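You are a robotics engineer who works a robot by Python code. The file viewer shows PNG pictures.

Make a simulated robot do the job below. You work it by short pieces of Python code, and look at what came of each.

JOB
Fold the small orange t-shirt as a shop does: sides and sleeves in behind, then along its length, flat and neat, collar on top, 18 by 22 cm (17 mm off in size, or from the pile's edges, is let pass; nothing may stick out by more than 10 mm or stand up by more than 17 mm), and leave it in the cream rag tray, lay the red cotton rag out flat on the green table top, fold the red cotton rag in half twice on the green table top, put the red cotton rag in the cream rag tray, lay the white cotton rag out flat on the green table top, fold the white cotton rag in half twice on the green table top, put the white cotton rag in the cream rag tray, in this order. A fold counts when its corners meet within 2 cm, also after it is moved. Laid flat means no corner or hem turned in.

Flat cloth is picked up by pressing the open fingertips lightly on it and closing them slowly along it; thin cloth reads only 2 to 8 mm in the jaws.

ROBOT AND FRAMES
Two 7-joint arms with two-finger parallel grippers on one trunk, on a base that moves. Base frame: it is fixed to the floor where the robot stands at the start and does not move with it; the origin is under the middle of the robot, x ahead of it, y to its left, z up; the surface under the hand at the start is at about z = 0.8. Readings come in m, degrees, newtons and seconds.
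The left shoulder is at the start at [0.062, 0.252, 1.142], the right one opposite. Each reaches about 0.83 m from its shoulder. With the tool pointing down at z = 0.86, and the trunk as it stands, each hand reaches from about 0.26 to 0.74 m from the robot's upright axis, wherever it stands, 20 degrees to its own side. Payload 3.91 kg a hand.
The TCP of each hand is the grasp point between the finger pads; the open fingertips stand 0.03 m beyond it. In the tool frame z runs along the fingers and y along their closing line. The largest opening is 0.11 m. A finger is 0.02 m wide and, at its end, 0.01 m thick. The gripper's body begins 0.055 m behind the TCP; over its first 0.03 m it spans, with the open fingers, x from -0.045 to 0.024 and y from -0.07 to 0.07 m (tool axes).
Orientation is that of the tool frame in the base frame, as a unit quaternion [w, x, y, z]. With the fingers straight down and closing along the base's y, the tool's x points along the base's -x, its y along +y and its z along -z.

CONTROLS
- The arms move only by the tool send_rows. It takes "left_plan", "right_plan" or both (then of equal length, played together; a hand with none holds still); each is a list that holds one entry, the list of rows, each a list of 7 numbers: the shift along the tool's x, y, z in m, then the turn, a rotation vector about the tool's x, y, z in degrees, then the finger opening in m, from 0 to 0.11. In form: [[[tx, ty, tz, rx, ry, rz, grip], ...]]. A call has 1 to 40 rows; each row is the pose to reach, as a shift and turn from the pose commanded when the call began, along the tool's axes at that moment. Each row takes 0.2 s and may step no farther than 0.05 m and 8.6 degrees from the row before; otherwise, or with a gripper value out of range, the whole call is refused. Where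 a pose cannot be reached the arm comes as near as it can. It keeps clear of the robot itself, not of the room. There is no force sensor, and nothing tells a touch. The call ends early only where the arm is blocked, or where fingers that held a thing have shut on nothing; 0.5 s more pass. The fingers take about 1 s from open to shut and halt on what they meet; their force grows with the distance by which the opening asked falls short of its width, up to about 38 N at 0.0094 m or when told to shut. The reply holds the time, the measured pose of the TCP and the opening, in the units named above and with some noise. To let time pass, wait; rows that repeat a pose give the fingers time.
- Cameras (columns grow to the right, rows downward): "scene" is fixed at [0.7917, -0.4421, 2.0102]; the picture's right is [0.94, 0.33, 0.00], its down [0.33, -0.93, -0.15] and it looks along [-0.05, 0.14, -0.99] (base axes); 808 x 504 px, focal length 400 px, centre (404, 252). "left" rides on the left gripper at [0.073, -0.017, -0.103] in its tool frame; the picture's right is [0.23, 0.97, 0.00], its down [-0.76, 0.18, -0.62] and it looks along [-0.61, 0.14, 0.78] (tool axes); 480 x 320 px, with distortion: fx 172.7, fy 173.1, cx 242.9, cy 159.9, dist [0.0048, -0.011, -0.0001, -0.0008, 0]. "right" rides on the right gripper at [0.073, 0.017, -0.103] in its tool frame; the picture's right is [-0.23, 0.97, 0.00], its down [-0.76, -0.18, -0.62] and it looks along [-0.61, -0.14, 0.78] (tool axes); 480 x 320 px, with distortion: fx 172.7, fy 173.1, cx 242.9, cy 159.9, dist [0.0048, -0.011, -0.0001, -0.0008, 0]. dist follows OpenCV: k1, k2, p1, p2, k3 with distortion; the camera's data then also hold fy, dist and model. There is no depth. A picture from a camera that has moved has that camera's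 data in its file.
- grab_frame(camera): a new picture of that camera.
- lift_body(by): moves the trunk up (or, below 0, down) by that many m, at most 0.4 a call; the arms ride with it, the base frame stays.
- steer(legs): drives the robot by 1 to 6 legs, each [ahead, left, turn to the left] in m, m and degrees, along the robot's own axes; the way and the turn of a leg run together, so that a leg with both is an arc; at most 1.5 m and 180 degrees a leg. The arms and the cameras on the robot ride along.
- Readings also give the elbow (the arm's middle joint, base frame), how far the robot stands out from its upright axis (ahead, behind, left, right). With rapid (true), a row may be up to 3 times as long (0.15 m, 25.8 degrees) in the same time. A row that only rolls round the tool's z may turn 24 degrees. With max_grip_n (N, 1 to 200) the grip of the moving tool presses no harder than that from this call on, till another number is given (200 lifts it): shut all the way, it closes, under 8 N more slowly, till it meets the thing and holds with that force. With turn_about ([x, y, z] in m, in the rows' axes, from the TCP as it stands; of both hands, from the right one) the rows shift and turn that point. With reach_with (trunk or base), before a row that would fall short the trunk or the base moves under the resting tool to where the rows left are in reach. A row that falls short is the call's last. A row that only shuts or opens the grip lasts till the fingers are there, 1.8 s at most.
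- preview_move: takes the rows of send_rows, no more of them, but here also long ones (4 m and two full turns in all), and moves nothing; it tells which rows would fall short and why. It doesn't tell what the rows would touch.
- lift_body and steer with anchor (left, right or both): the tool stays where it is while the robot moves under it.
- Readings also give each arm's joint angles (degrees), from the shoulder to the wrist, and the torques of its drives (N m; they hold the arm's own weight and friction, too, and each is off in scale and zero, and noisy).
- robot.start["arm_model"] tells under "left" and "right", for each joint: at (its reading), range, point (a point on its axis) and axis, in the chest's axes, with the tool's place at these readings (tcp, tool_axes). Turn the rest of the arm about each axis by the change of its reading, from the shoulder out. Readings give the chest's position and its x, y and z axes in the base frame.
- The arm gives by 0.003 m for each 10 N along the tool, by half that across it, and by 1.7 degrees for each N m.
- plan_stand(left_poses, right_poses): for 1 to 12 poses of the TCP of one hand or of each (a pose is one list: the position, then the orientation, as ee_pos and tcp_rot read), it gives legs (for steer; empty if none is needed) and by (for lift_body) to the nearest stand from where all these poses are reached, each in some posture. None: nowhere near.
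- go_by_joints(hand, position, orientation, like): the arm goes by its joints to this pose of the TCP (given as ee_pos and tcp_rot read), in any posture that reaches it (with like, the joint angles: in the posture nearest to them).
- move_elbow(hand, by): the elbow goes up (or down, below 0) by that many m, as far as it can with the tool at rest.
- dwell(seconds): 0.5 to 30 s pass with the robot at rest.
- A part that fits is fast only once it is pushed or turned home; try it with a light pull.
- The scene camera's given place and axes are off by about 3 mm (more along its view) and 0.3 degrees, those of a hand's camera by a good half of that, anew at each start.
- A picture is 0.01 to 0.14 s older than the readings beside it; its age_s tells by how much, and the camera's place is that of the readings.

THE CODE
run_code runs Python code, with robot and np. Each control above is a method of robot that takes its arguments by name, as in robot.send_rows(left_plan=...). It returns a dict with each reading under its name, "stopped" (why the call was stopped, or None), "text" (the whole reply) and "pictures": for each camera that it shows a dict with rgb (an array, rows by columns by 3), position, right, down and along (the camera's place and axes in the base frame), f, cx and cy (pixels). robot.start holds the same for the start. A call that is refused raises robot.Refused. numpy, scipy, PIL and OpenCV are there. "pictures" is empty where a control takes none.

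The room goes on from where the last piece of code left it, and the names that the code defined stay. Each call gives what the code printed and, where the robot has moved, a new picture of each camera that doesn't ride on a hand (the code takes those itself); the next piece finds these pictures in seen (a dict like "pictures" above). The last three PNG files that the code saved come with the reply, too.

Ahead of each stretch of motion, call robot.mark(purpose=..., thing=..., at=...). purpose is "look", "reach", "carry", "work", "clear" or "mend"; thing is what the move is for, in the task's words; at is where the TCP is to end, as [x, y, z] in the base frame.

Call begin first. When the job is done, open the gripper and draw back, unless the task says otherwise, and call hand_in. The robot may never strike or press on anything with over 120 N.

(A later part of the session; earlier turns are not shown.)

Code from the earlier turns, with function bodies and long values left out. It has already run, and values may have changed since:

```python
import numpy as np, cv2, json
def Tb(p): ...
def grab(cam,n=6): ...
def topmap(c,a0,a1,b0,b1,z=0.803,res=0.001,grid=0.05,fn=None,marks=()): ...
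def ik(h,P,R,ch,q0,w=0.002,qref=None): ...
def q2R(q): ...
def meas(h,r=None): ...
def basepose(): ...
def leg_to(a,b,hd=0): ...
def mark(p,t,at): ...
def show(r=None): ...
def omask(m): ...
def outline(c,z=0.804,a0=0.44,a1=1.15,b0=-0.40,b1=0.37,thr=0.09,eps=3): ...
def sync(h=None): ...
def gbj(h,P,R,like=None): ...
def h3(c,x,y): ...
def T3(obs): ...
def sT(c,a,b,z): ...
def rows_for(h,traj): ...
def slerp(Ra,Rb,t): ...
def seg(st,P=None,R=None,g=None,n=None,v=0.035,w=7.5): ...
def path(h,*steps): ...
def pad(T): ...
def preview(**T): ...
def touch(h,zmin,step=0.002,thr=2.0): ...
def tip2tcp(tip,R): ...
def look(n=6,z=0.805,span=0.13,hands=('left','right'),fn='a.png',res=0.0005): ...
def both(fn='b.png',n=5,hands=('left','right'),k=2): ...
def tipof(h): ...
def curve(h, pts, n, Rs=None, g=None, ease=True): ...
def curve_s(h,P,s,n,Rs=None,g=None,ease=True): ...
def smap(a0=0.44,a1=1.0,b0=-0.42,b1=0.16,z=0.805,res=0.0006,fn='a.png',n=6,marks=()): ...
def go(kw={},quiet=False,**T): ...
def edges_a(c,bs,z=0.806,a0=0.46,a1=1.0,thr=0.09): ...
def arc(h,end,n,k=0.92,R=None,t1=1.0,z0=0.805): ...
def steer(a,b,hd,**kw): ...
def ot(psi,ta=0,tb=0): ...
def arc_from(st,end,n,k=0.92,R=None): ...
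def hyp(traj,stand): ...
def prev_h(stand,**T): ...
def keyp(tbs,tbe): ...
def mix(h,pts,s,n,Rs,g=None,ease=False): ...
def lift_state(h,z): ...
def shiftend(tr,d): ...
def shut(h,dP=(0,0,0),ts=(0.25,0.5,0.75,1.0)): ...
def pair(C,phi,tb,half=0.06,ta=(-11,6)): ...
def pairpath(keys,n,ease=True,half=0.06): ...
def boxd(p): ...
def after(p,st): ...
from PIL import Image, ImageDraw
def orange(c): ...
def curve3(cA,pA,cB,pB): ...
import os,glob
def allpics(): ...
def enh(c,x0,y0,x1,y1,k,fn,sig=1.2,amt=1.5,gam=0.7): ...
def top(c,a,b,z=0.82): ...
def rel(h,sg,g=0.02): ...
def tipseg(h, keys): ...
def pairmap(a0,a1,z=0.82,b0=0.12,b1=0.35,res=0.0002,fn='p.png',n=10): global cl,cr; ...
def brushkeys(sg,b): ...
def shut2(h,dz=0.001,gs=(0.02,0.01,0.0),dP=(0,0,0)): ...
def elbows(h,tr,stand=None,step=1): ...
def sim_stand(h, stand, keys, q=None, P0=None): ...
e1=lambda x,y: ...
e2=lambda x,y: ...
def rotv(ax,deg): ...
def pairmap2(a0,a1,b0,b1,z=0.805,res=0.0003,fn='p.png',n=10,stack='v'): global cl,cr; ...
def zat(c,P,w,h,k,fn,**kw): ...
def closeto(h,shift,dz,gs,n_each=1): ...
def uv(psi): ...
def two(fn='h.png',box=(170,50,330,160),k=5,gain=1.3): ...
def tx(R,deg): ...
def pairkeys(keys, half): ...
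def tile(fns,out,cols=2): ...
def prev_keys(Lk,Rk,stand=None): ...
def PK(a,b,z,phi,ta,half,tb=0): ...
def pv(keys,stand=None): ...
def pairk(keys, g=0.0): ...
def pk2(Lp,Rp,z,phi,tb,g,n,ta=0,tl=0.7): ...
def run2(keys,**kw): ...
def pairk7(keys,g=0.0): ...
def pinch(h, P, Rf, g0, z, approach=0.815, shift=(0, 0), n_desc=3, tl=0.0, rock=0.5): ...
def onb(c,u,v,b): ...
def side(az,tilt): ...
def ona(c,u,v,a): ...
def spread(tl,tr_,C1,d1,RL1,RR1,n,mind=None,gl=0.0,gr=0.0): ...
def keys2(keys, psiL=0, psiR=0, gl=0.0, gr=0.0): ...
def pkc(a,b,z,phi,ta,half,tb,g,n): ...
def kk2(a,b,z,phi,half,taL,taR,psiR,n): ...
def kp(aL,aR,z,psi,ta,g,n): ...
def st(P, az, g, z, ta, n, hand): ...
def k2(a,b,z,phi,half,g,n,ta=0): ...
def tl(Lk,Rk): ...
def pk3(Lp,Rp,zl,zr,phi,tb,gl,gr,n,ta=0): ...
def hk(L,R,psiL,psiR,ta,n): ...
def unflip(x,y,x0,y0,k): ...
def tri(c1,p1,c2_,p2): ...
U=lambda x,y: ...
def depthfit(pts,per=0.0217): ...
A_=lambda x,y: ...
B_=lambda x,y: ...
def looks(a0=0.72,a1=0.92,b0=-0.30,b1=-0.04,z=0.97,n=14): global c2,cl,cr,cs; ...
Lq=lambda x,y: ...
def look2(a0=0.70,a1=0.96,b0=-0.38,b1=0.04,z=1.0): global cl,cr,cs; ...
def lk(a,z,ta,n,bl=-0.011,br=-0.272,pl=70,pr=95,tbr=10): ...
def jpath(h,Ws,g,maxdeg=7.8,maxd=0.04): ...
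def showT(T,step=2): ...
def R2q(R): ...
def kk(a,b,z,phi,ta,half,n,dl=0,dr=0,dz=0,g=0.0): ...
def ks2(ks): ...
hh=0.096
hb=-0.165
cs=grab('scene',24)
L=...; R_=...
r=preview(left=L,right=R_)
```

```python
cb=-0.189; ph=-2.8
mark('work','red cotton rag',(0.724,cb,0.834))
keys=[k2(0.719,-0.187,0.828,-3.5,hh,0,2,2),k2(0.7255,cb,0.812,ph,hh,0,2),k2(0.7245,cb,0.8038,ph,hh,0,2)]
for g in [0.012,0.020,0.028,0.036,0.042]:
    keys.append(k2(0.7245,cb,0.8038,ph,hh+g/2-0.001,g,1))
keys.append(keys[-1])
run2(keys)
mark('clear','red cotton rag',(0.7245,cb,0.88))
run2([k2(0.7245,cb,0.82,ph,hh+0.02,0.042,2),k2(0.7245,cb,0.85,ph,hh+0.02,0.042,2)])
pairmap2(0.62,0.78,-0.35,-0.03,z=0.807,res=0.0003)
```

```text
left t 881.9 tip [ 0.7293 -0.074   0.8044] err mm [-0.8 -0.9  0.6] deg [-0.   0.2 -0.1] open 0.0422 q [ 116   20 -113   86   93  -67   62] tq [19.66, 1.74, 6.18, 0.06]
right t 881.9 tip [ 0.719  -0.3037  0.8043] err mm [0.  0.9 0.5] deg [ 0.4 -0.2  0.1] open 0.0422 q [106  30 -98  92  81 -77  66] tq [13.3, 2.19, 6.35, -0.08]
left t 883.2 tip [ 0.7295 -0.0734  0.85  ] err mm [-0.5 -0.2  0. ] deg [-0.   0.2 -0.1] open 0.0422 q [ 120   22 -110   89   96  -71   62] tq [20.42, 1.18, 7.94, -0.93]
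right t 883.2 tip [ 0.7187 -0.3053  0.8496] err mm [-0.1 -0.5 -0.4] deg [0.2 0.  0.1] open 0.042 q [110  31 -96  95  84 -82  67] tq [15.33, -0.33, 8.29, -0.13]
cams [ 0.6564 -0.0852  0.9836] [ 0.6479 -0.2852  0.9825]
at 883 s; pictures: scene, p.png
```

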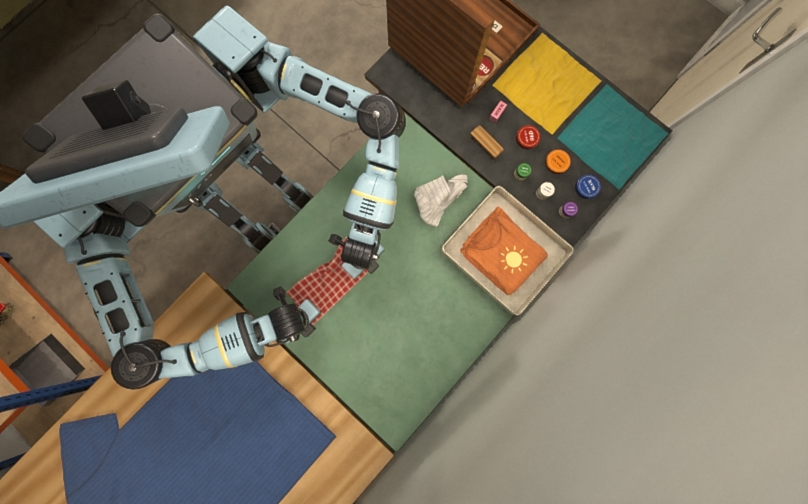

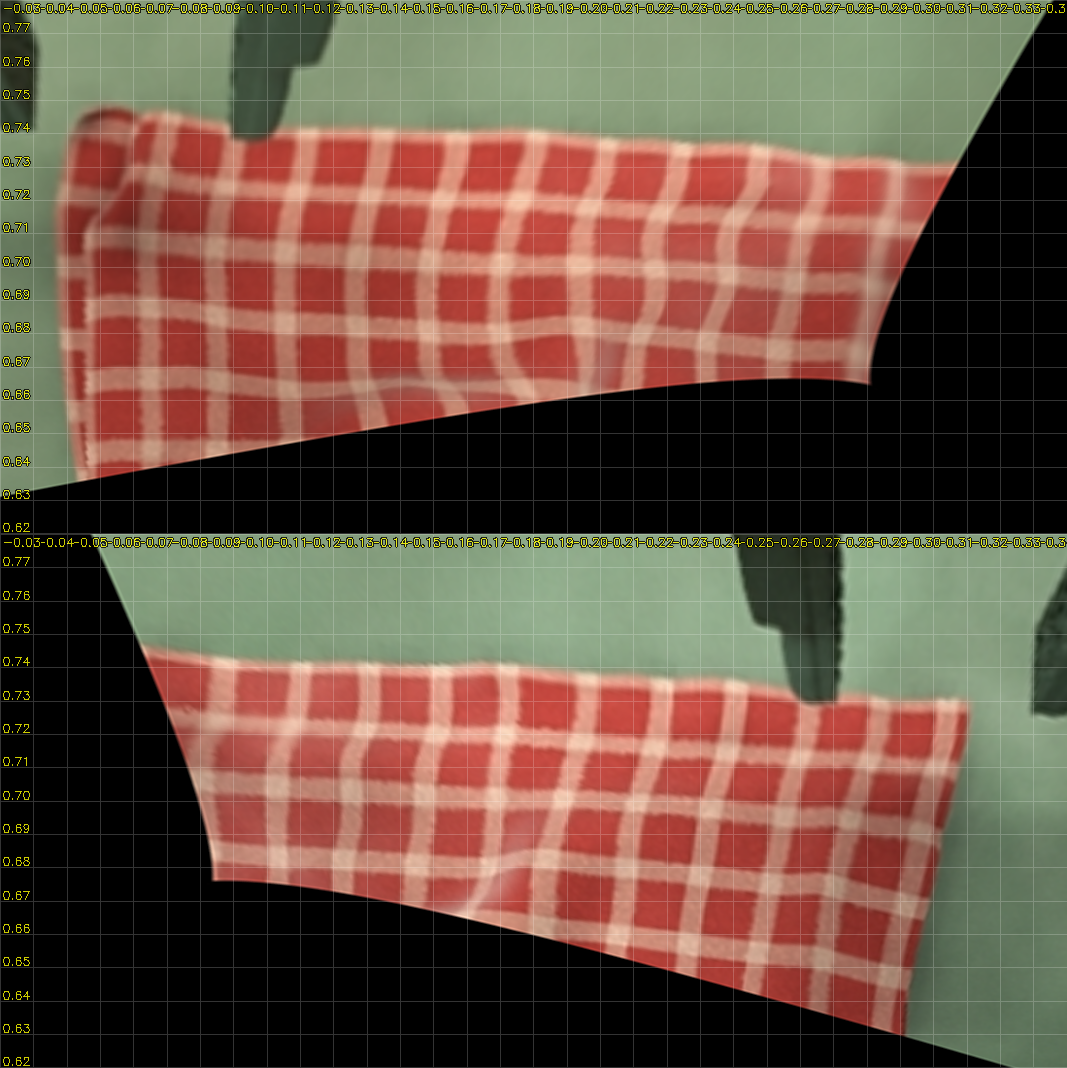

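```python
cl=grab('left',30); cr=grab('right',20)
topmap(cl,0.69,0.765,-0.115,-0.035,z=0.807,res=0.0001,grid=0.01,fn='a.png')
topmap(cr,0.67,0.745,-0.345,-0.265,z=0.807,res=0.00012,grid=0.01,fn='b.png')
```

```text
at 883 s; pictures: a.png, b.png
```

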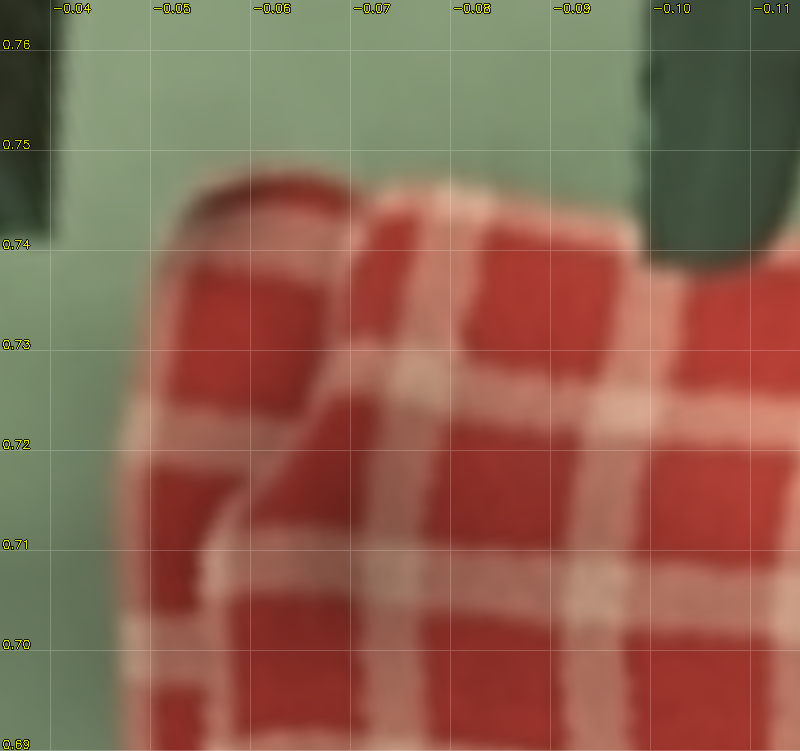

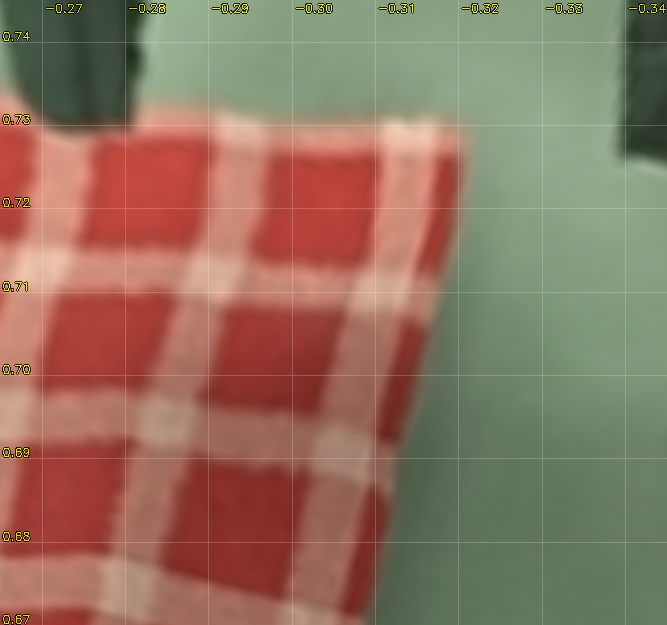

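```python
mark('reach','red cotton rag',(0.775,-0.068,0.865))
L=tipseg('left',[((0.745,-0.07,0.865),ot(-60,0,0),0.042,4),((0.765,-0.068,0.855),ot(-125,0,0),0.042,4),((0.78,-0.066,0.83),ot(-180,-4,0),0.042,7)])
R_=tipseg('right',[((0.68,-0.29,0.88),ot(0,0,0),0.042,4),((0.63,-0.25,0.89),ot(0,0,0),0.042,6)])
# pure rolls may be larger; re-segment to be safe
L=tipseg('left',[((0.745,-0.07,0.865),ot(-60,0,0),0.042,7),((0.765,-0.068,0.855),ot(-125,0,0),0.042,8),((0.78,-0.066,0.83),ot(-178,-3,0),0.042,7)])
r=preview(left=L,right=R_); print(elbows('left',L,step=7))
if 'every row' in r['text']:
    go(left=L,right=R_)
    cl=grab('left',25); zat(cl,(0.738,-0.07,0.808),90,60,12,'a.png')
    c=smap(0.57,0.79,-0.35,-0.02,z=0.805,res=0.00035,fn='c.png',n=10)
```

```text
every row is in reach
[([0.58, 0.18, 1.16], 0, [121, 22, -109, 88, 96, -72, 54]), ([0.58, 0.18, 1.16], 0, [121, 21, -107, 85, 96, -75, -6]), ([0.58, 0.17, 1.15], 0, [119, 20, -106, 80, 95, -76, -66]), ([0.59, 0.15, 1.12], 0, [114, 17, -104, 70, 96, -77, -126]), ([0.59, 0.15, 1.12], 0, [114, 17, -104, 70, 96, -77, -126])]
left t 888.1 tip [ 0.7803 -0.0668  0.8295] err mm [ 0.2 -0.8 -0.5] deg [ 0.1 -0.1  0.2] open 0.0422 q [ 113   17 -104   70   95  -77 -126] tq [22.06, 1.62, 6.91, 0.02]
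right t 888.1 tip [ 0.6298 -0.2501  0.89  ] err mm [-0.3 -0.1  0. ] deg [-0.1 -0.2 -0.4] open 0.042 q [113  28 -94 112  86 -86  85] tq [13.15, 0.17, 7.86, -0.2]
a.png 190 122 12
at 888 s; pictures: scene, a.png, c.png
```

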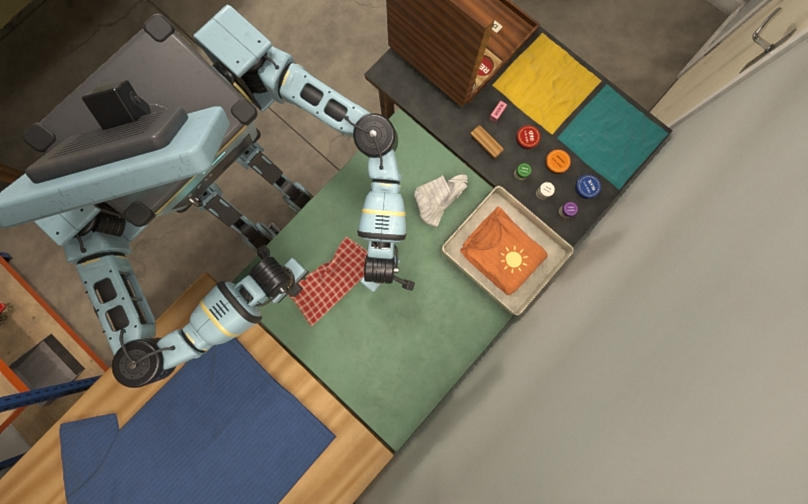

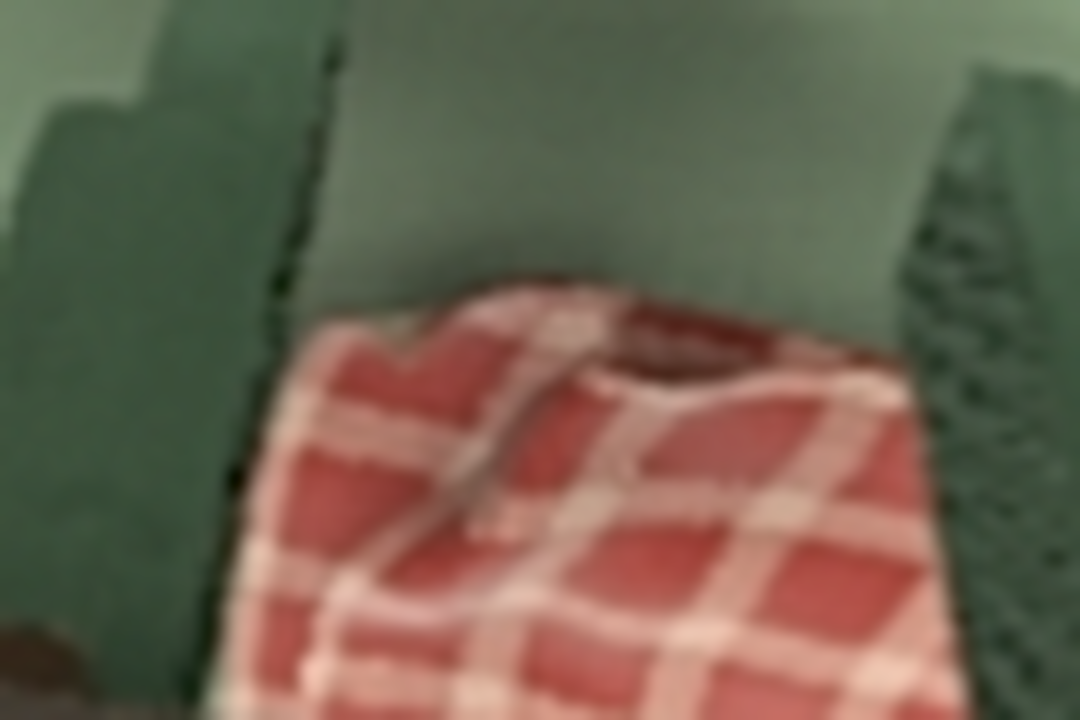

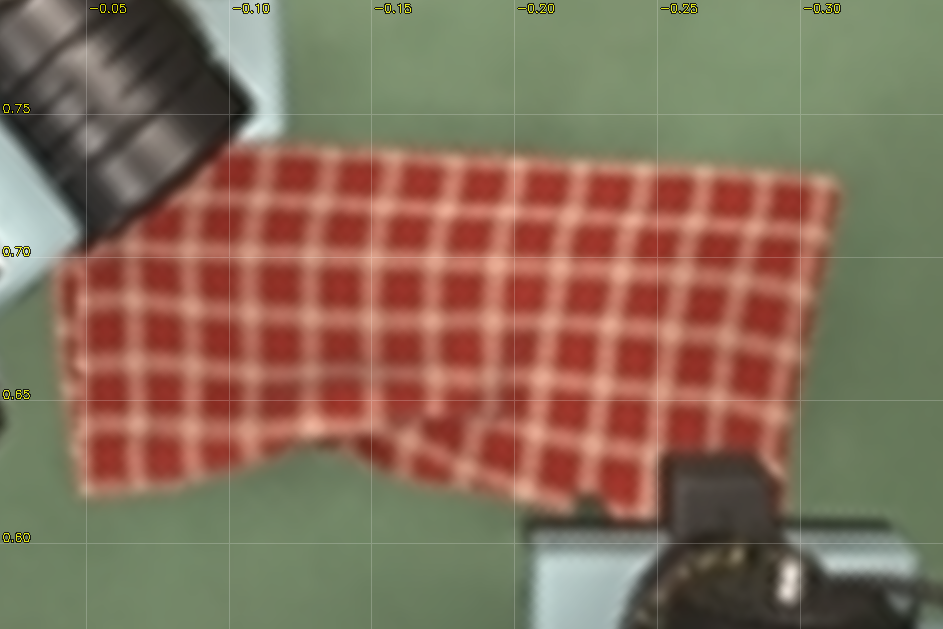

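```python
cl=grab('left',50)
topmap(cl,0.70,0.76,-0.115,-0.04,z=0.805,res=0.00008,grid=0.01,fn='a.png')
enh(cl,210,138,265,172,18,'b.png',amt=1.0,gam=0.7)
print(Tb(cl['position']))
```

```text
[ 0.8581 -0.0474  0.9588]
at 888 s; pictures: a.png, b.png
```

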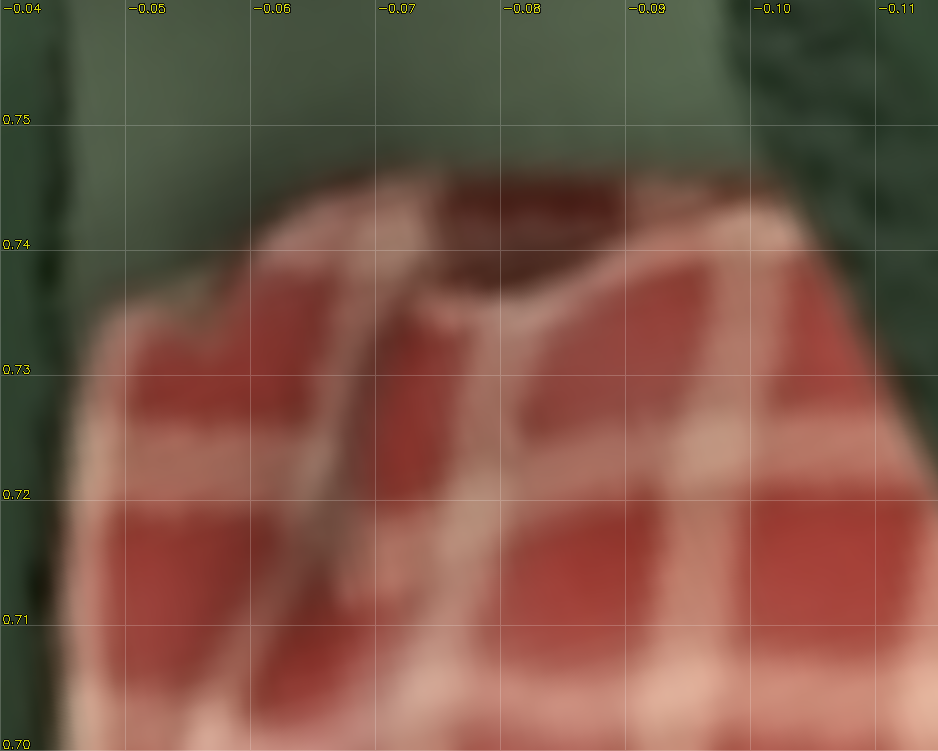

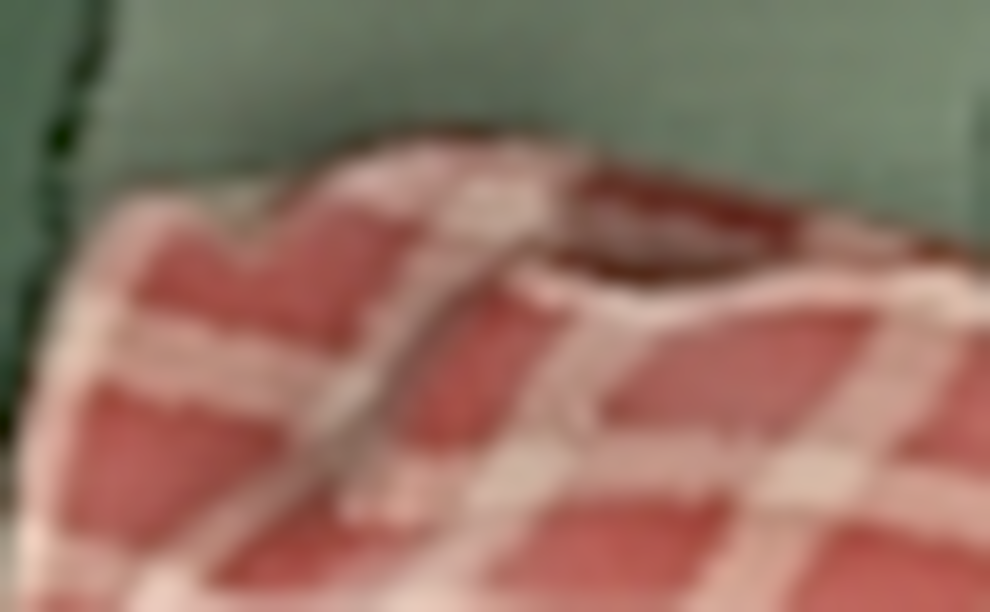

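```python
Rl=tx(ot(-180,0,0),0.7); bi=-0.117; a_=0.733
def ka(g,z,n): return ((a_,bi+g/2,z),Rl,g,n)
mark('mend','red cotton rag',(a_,bi+0.022,0.834))
L=tipseg('left',[((0.745,-0.088,0.824),Rl,0.054,2),ka(0.054,0.8098,2),ka(0.054,0.8092,1),ka(0.048,0.8088,1),ka(0.042,0.808,1),ka(0.036,0.8068,1),ka(0.036,0.8066,1)])
r=preview(left=L)
if 'every row' in r['text']:
    go(left=L)
    cl=grab('left',12); enh(cl,200,90,300,160,11,'a.png',amt=0.8,gam=0.7)
```

```text
every row is in reach
left t 890.2 tip [ 0.7334 -0.0997  0.8066] err mm [ 0.5 -0.7  0. ] deg [-0.   0.1  0.3] open 0.0362 q [ 113   17 -108   82   90  -72 -114] tq [20.29, 0.72, 7.63, -0.26]
at 890 s; pictures: scene, a.png
```

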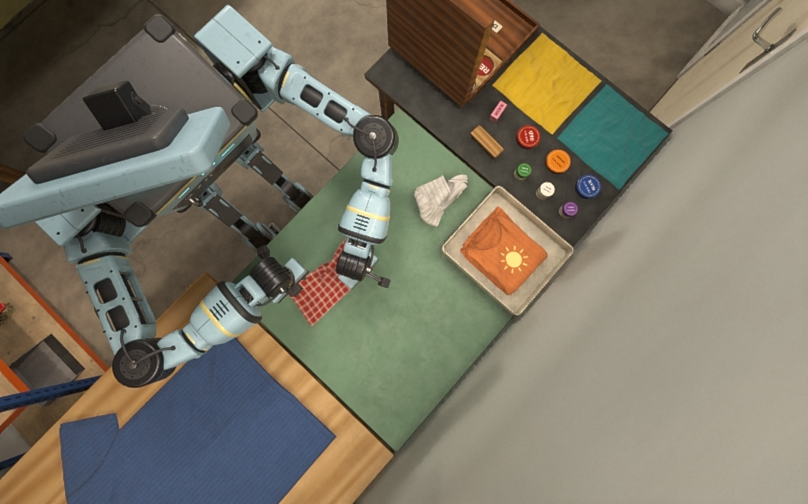

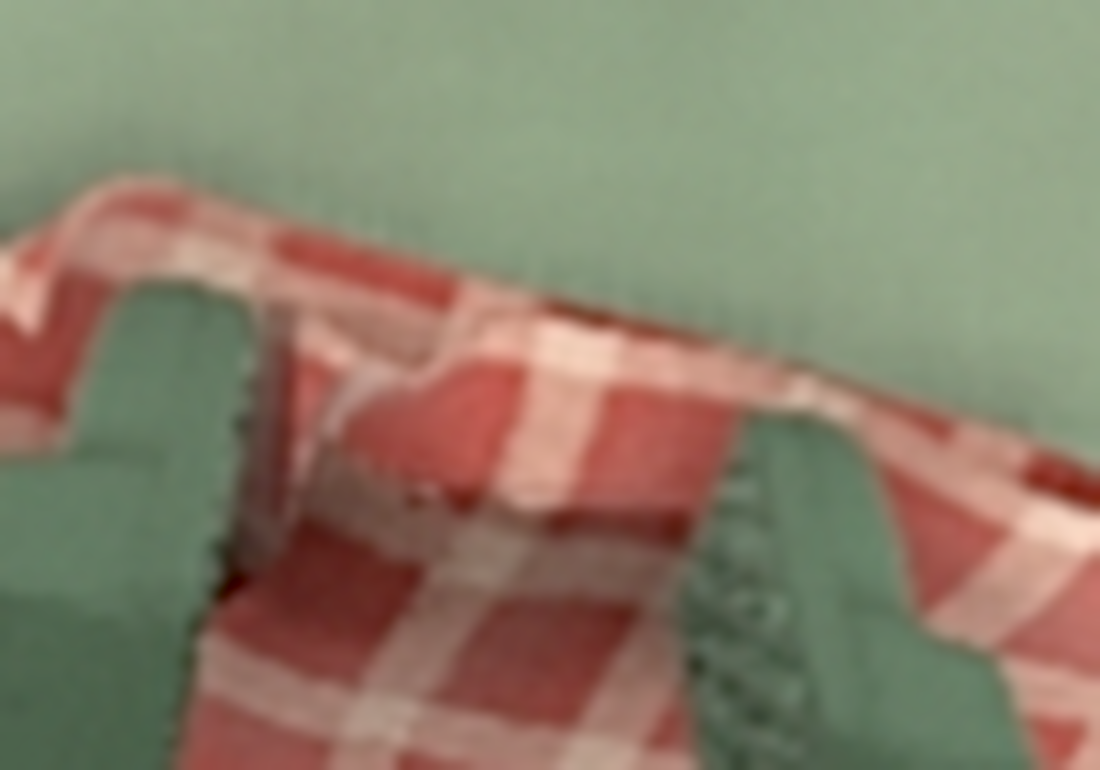

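```python
bi=-0.125
L=tipseg('left',[((a_,-0.096,0.812),Rl,0.044,1),((a_,-0.097,0.824),Rl,0.044,2),ka(0.044,0.826,2)])
go(left=L)
cl=grab('left',25); enh(cl,190,85,290,155,11,'a.png',amt=0.8,gam=0.7)
topmap(cl,0.70,0.76,-0.125,-0.04,z=0.805,res=0.0001,grid=0.01,fn='b.png'); print(Tb(cl['position']))
```

```text
left t 891.4 tip [ 0.7331 -0.1039  0.8263] err mm [ 0.2 -0.9  0.3] deg [-0.   0.1  0.3] open 0.0442 q [ 115   17 -106   83   91  -74 -113] tq [20.41, 0.84, 7.58, -0.28]
[ 0.8056 -0.0887  0.9595]
at 891 s; pictures: scene, a.png, b.png
```

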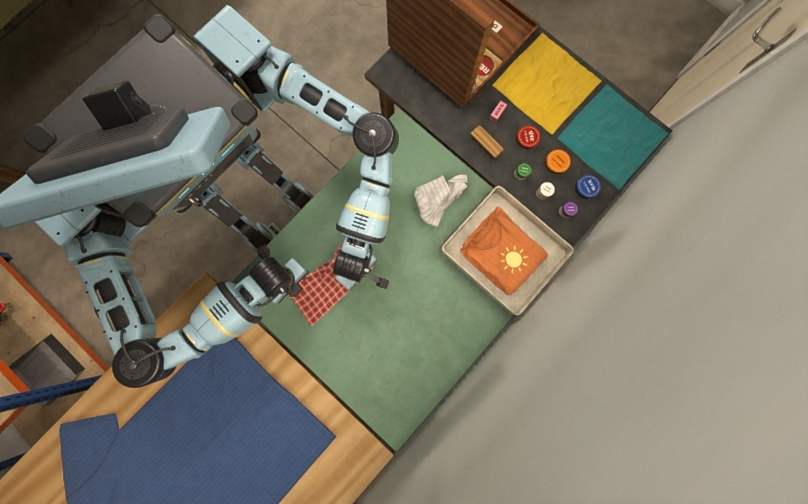

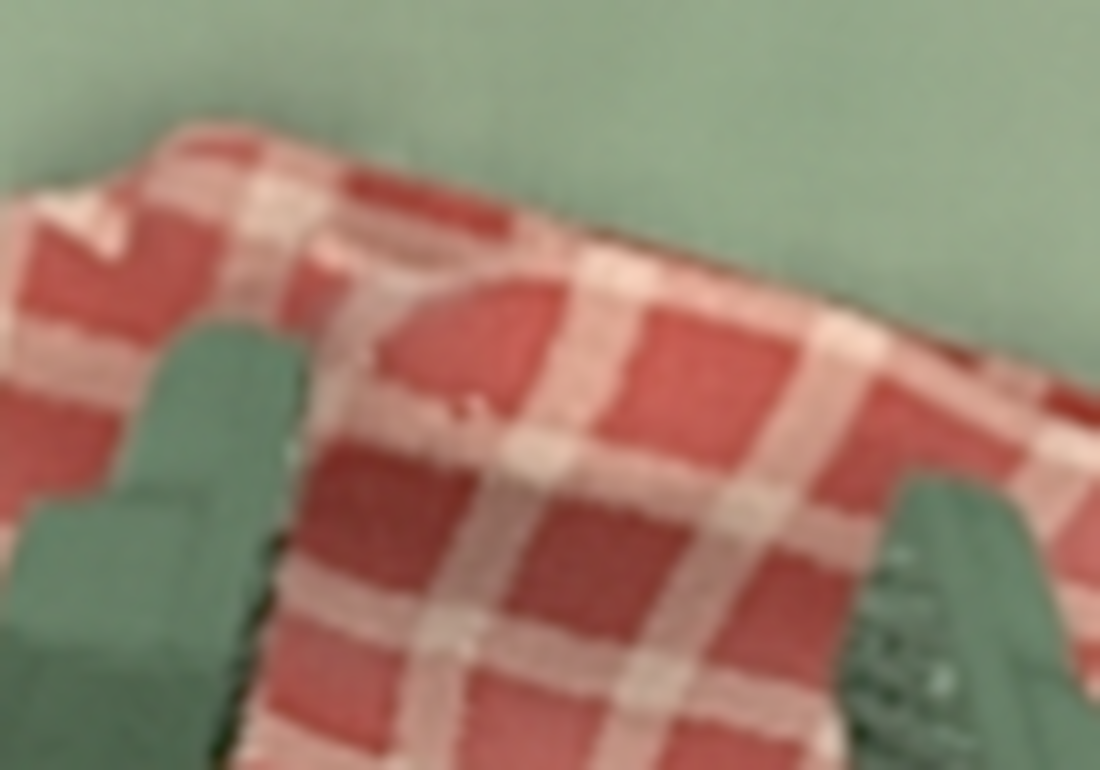

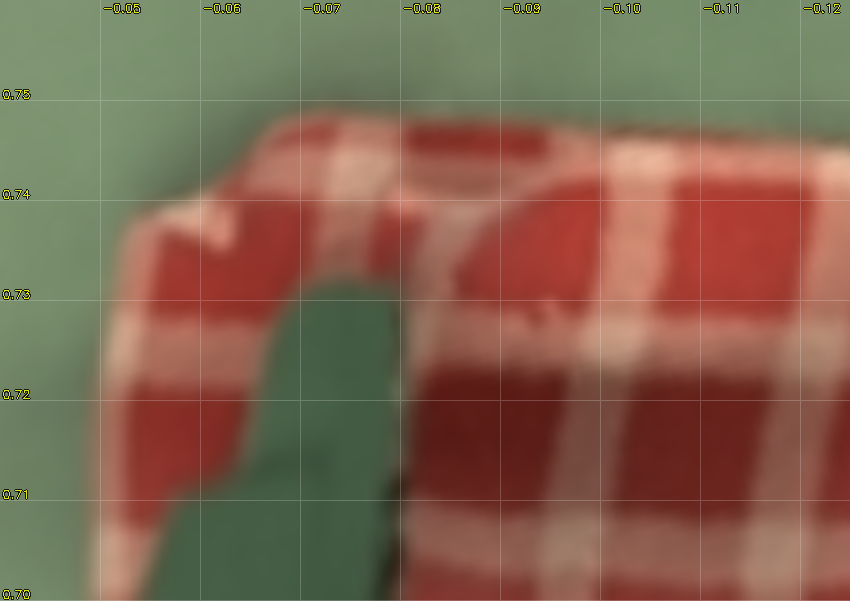

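```python
bi=-0.160
def kb(bo,z,n,a=0.735): g=bo-bi; return ((a,bi+g/2,z),Rl,g,n)
L=tipseg('left',[kb(-0.086,0.822,2),kb(-0.086,0.8155,2),kb(-0.090,0.8125,1),kb(-0.094,0.8095,1),kb(-0.098,0.807,1),kb(-0.098,0.8066,1)])
go(left=L)
cl=grab('left',25); enh(cl,170,90,270,160,11,'a.png',amt=0.8,gam=0.7)
topmap(cl,0.70,0.76,-0.135,-0.04,z=0.805,res=0.0001,grid=0.01,fn='b.png'); print(Tb(cl['position']))
```

```text
left t 893.1 tip [ 0.735  -0.1292  0.8065] err mm [ 0.  -0.  -0.1] deg [-0.3 -0.   0.3] open 0.0622 q [ 113   12 -107   79   90  -72 -113] tq [20.91, 0.96, 7.48, -0.19]
[ 0.807  -0.1131  0.94  ]
at 893 s; pictures: scene, a.png, b.png
```

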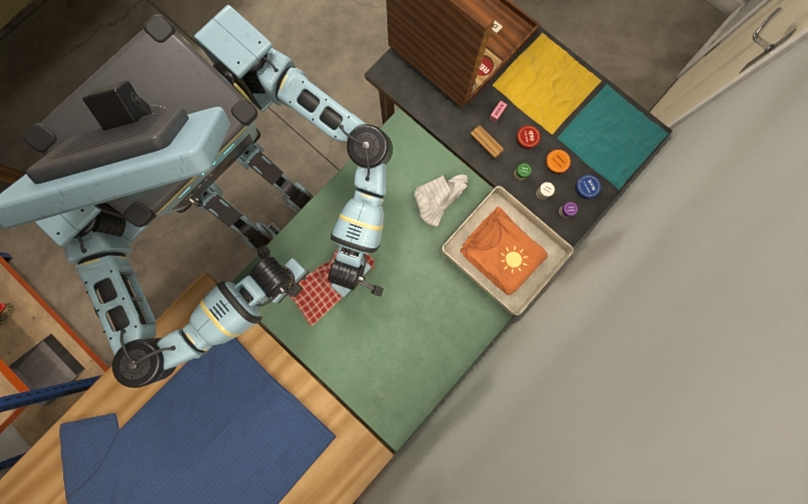

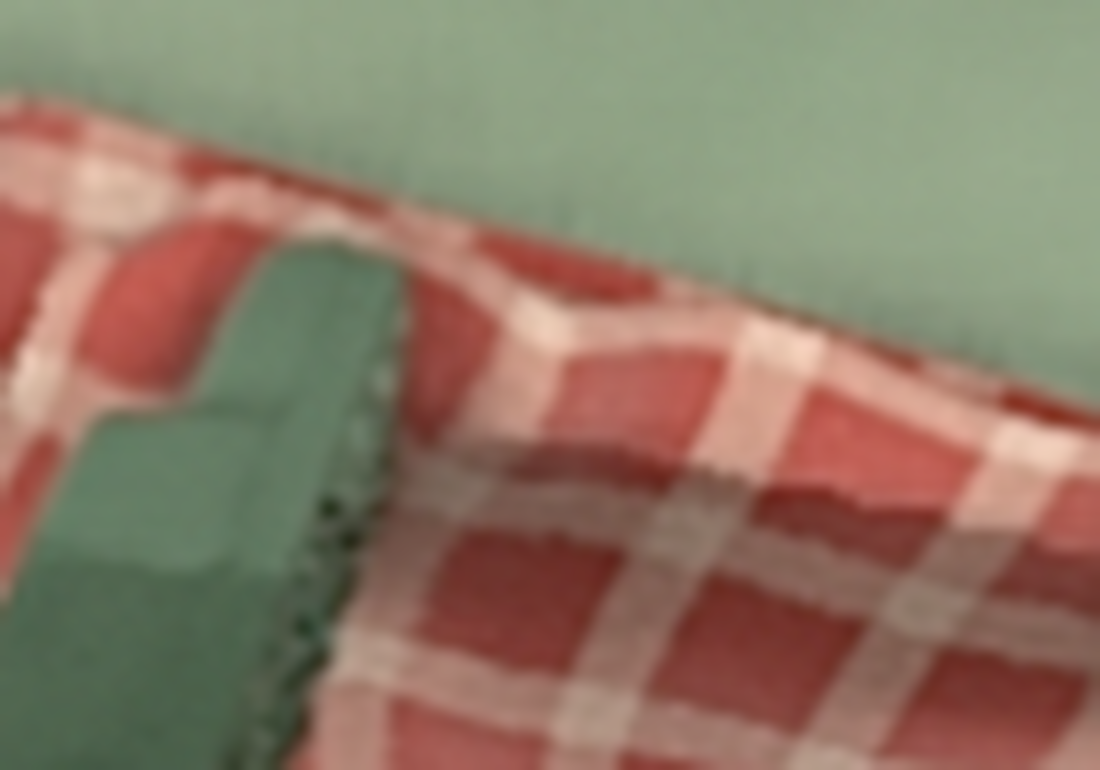

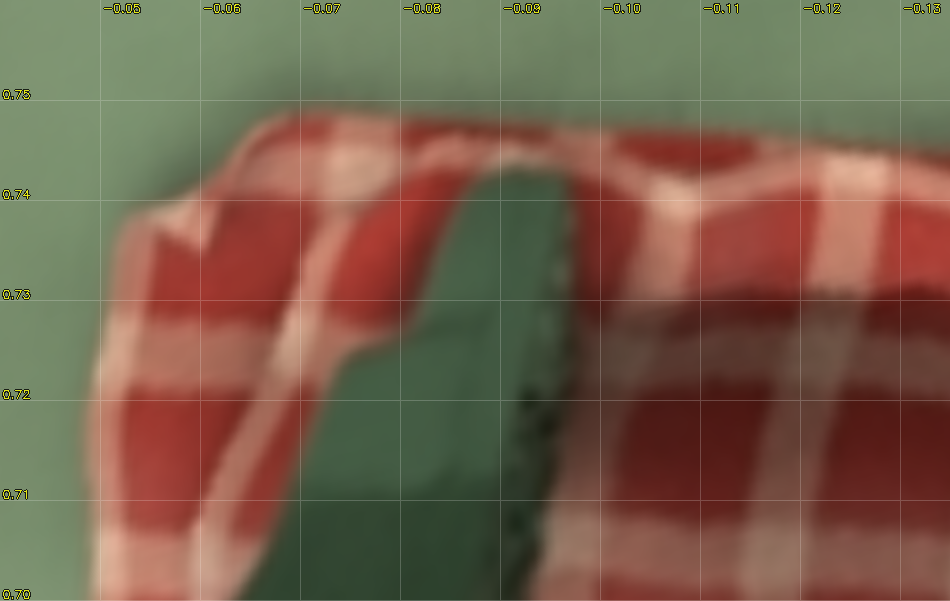

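```python
L=tipseg('left',[kb(-0.098,0.8040,1,0.7365)]+[kb(bo,0.8040,1,0.7375) for bo in(-0.091,-0.084,-0.077,-0.070,-0.063,-0.056,-0.056)]+[kb(-0.056,0.815,1,0.7375),((0.745,-0.095,0.83),Rl,0.085,2)])
go(left=L)
cl=grab('left',25)
topmap(cl,0.69,0.76,-0.135,-0.035,z=0.805,res=0.0001,grid=0.01,fn='b.png'); print(Tb(cl['position']))
```

```text
left t 895.8 tip [ 0.745  -0.0956  0.8299] err mm [-0.1 -0.6 -0.1] deg [-0.1 -0.2  0.1] open 0.0852 q [ 115   17 -107   81   92  -74 -116] tq [20.39, 1.37, 7.42, -0.57]
[ 0.8163 -0.0803  0.9636]
at 896 s; pictures: scene, b.png
```

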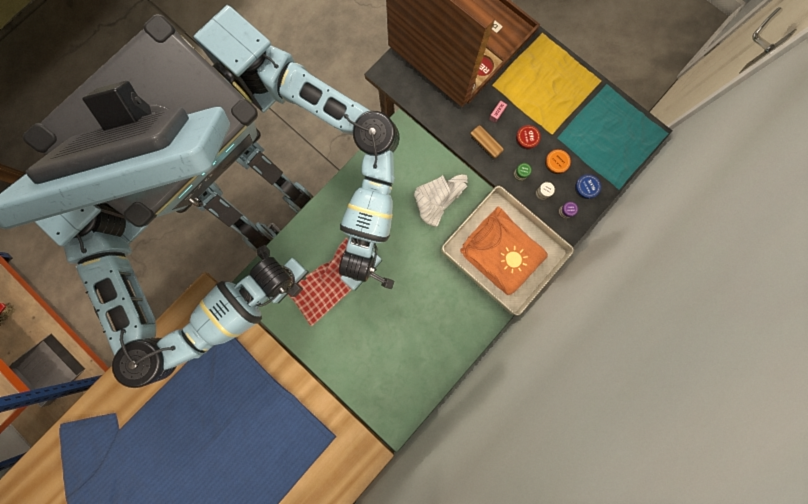

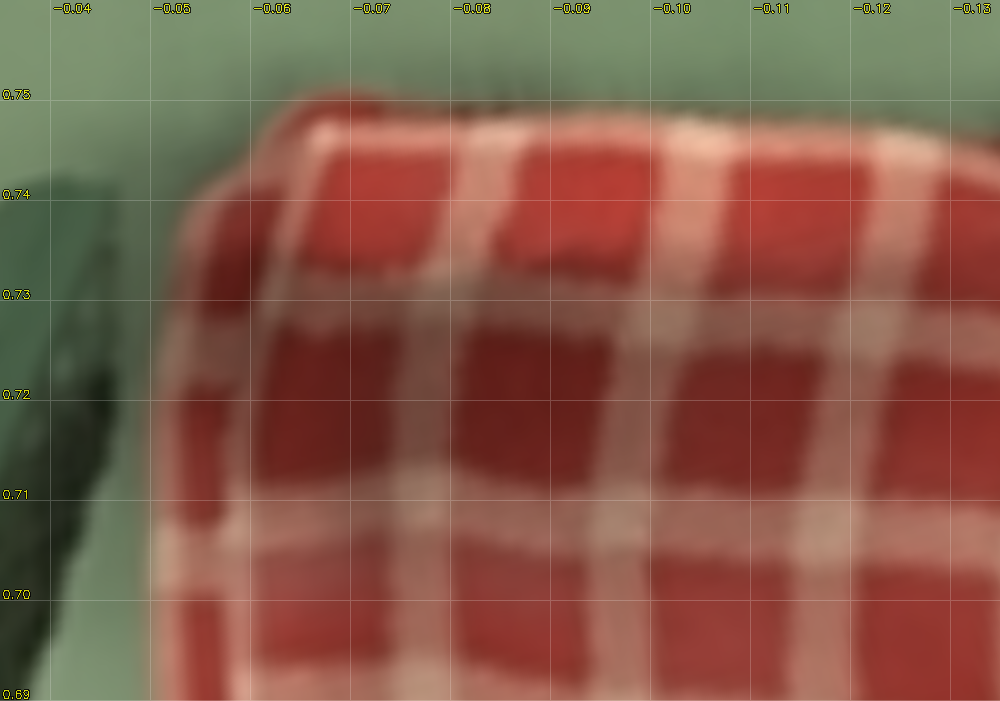

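```python
mark('reach','red cotton rag',(0.685,-0.098,0.85))
k=[pk2((0.742,-0.098),(0.625,-0.17),0.85,-90,4,0.042,4),pk2((0.734,-0.098),(0.636,-0.096),0.826,-90,6,0.042,4)]
L,R_=ks2(k); r=preview(left=L,right=R_)
if 'every row' in r['text']:
    go(left=L,right=R_)
    pairmap2(0.60,0.765,-0.17,-0.03,z=0.806,res=0.00025,stack='h')
```

```text
every row is in reach
left t 897.9 tip [ 0.734  -0.0988  0.8263] err mm [-0.  -0.6  0.3] deg [-0.4  0.   0.2] open 0.0432 q [ 113   16 -105   77   96  -78 -120] tq [21.47, 0.84, 7.38, -0.03]
right t 897.9 tip [ 0.6359 -0.0967  0.8253] err mm [ 0.1 -0.7 -0.6] deg [ 0.1  0.4 -0.1] open 0.042 q [107   1 -99  91  76 -81  92] tq [14.18, -0.89, 7.72, 0.19]
cams [ 0.8194 -0.0828  0.9512] [ 0.5516 -0.0795  0.9506]
at 898 s; pictures: scene, p.png
```

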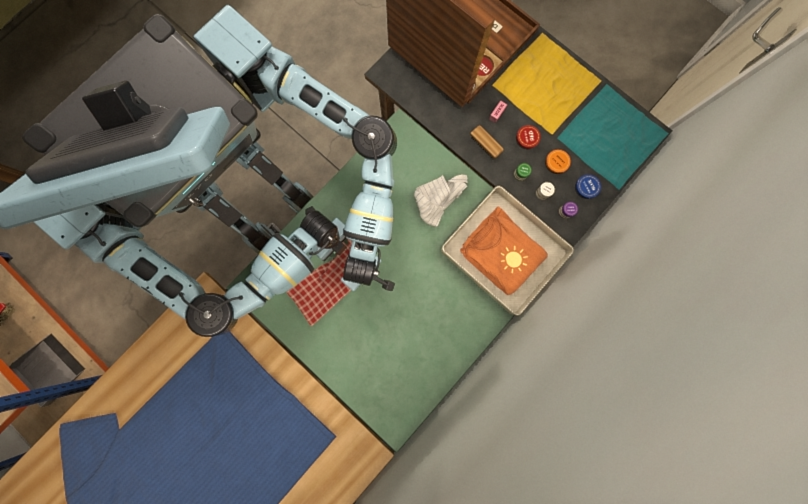

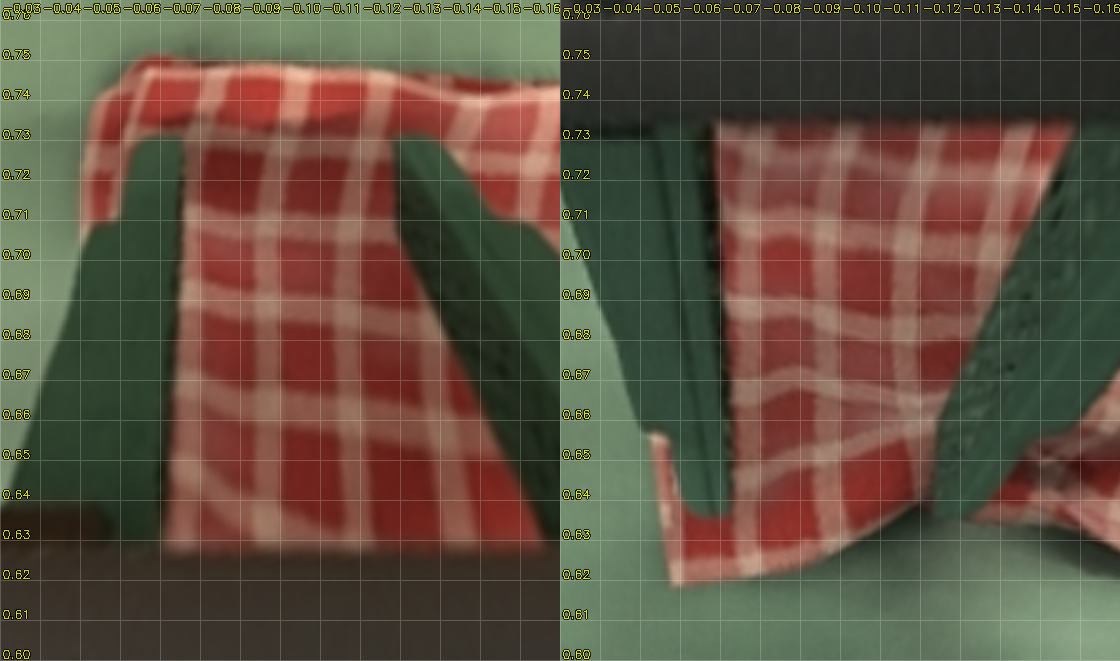

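```python
Lp=(0.7335,-0.099); Rp=(0.640,-0.094)
mark('reach','red cotton rag',(0.687,-0.097,0.833))
k=[pk2(Lp,Rp,0.811,-90,6,0.042,2),pk2(Lp,Rp,0.8031,-90,6,0.042,2)]+[pk2(Lp,Rp,0.8031,-90,6,g,1) for g in(0.036,0.030,0.024,0.018,0.012,0.0,0.0,0.0)]
L,R_=ks2(k); r=preview(left=L,right=R_)
def two(fn='b.png',n=8,box=(130,40,350,190),k=4):
    global cl,cr
    cl=grab('left',n); cr=grab('right',n); x0,y0,x1,y1=box
    im=np.vstack([cl['rgb'][y0:y1,x0:x1],cr['rgb'][y0:y1,x0:x1]]); im=(255*(im/255.)**0.75).astype(np.uint8)
    Image.fromarray(im).resize((im.shape[1]*k,im.shape[0]*k),Image.BICUBIC).save(fn)
if 'every row' in r['text']:
    go(left=L,right=R_); two()
```

```text
every row is in reach
left t 921.1 tip [ 0.7333 -0.0999  0.8057] err mm [-0.3 -0.9  2.6] deg [-0.1 -0.2  0.2] open 0.0058 q [ 112   15 -106   76   96  -76 -120] tq [19.43, 0.9, 6.15, -0.02]
right t 921.1 tip [ 0.6403 -0.0937  0.805 ] err mm [0.3 0.4 1.9] deg [-0.2 -0.  -0.1] open 0.0022 q [ 106    0 -101   89   74  -79   91] tq [12.5, -1.7, 6.24, 0.12]
at 921 s; pictures: scene, b.png
```

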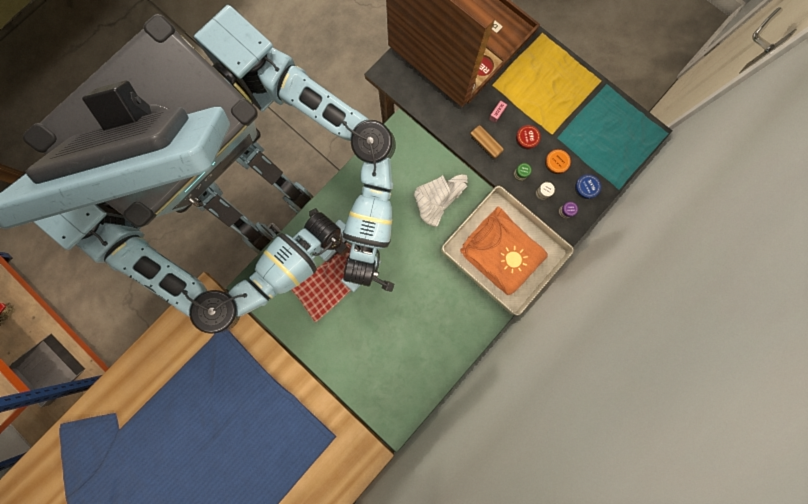

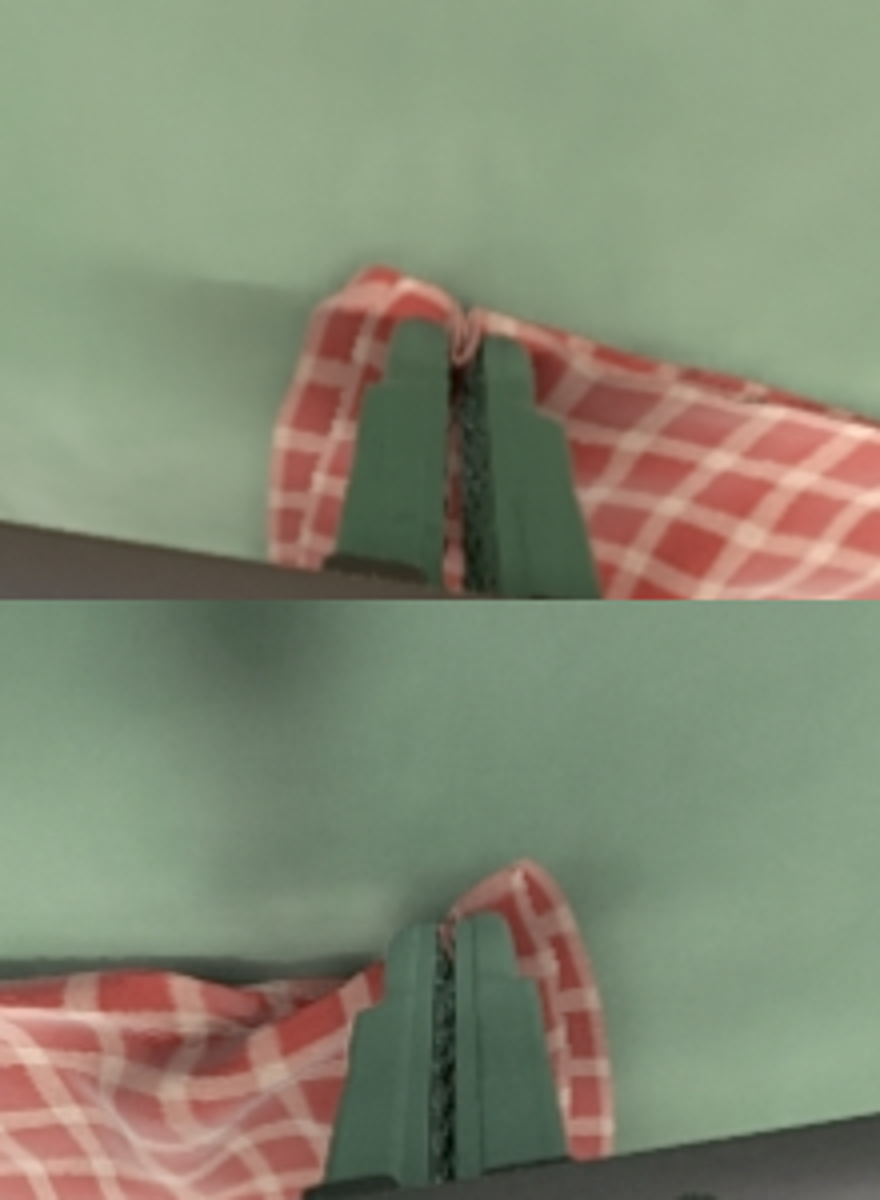

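```python
mark('work','red cotton rag',(0.685,-0.12,0.90))
hf=0.0468
k=[pkc(0.687,-0.099,0.83,-93,0,hf,6,0.0,2),pkc(0.685,-0.115,0.875,-90,0,hf,6,0.0,3)]
print(k[0][0][0],k[0][1][0],tipof('left'),tipof('right'))
k[0]=pk2((0.7335,-0.102),(0.640,-0.097),0.83,-90,6,0.0,2)
L,R_=ks2(k); r=preview(left=L,right=R_)
if 'every row' in r['text']:
    go(left=L,right=R_); two(box=(90,20,390,190),k=3)
```

```text
[ 0.7337 -0.1014  0.83  ] [ 0.6403 -0.0966  0.83  ] [ 0.7335 -0.099   0.8031] [ 0.64   -0.094   0.8031]
every row is in reach
left t 922.6 tip [ 0.7322 -0.1156  0.8755] err mm [ 0.3 -0.6  0.5] deg [-0.1 -0.3  0. ] open 0.0029 q [ 118   14 -103   78   99  -82 -118] tq [20.65, 0.73, 7.76, -0.58]
right t 922.6 tip [ 0.6388 -0.1147  0.875 ] err mm [ 0.7  0.4 -0. ] deg [-0.2  0.1 -0. ] open 0.0022 q [112   5 -95  96  80 -85  92] tq [13.86, -1.11, 7.92, -0.42]
at 923 s; pictures: scene, b.png
```

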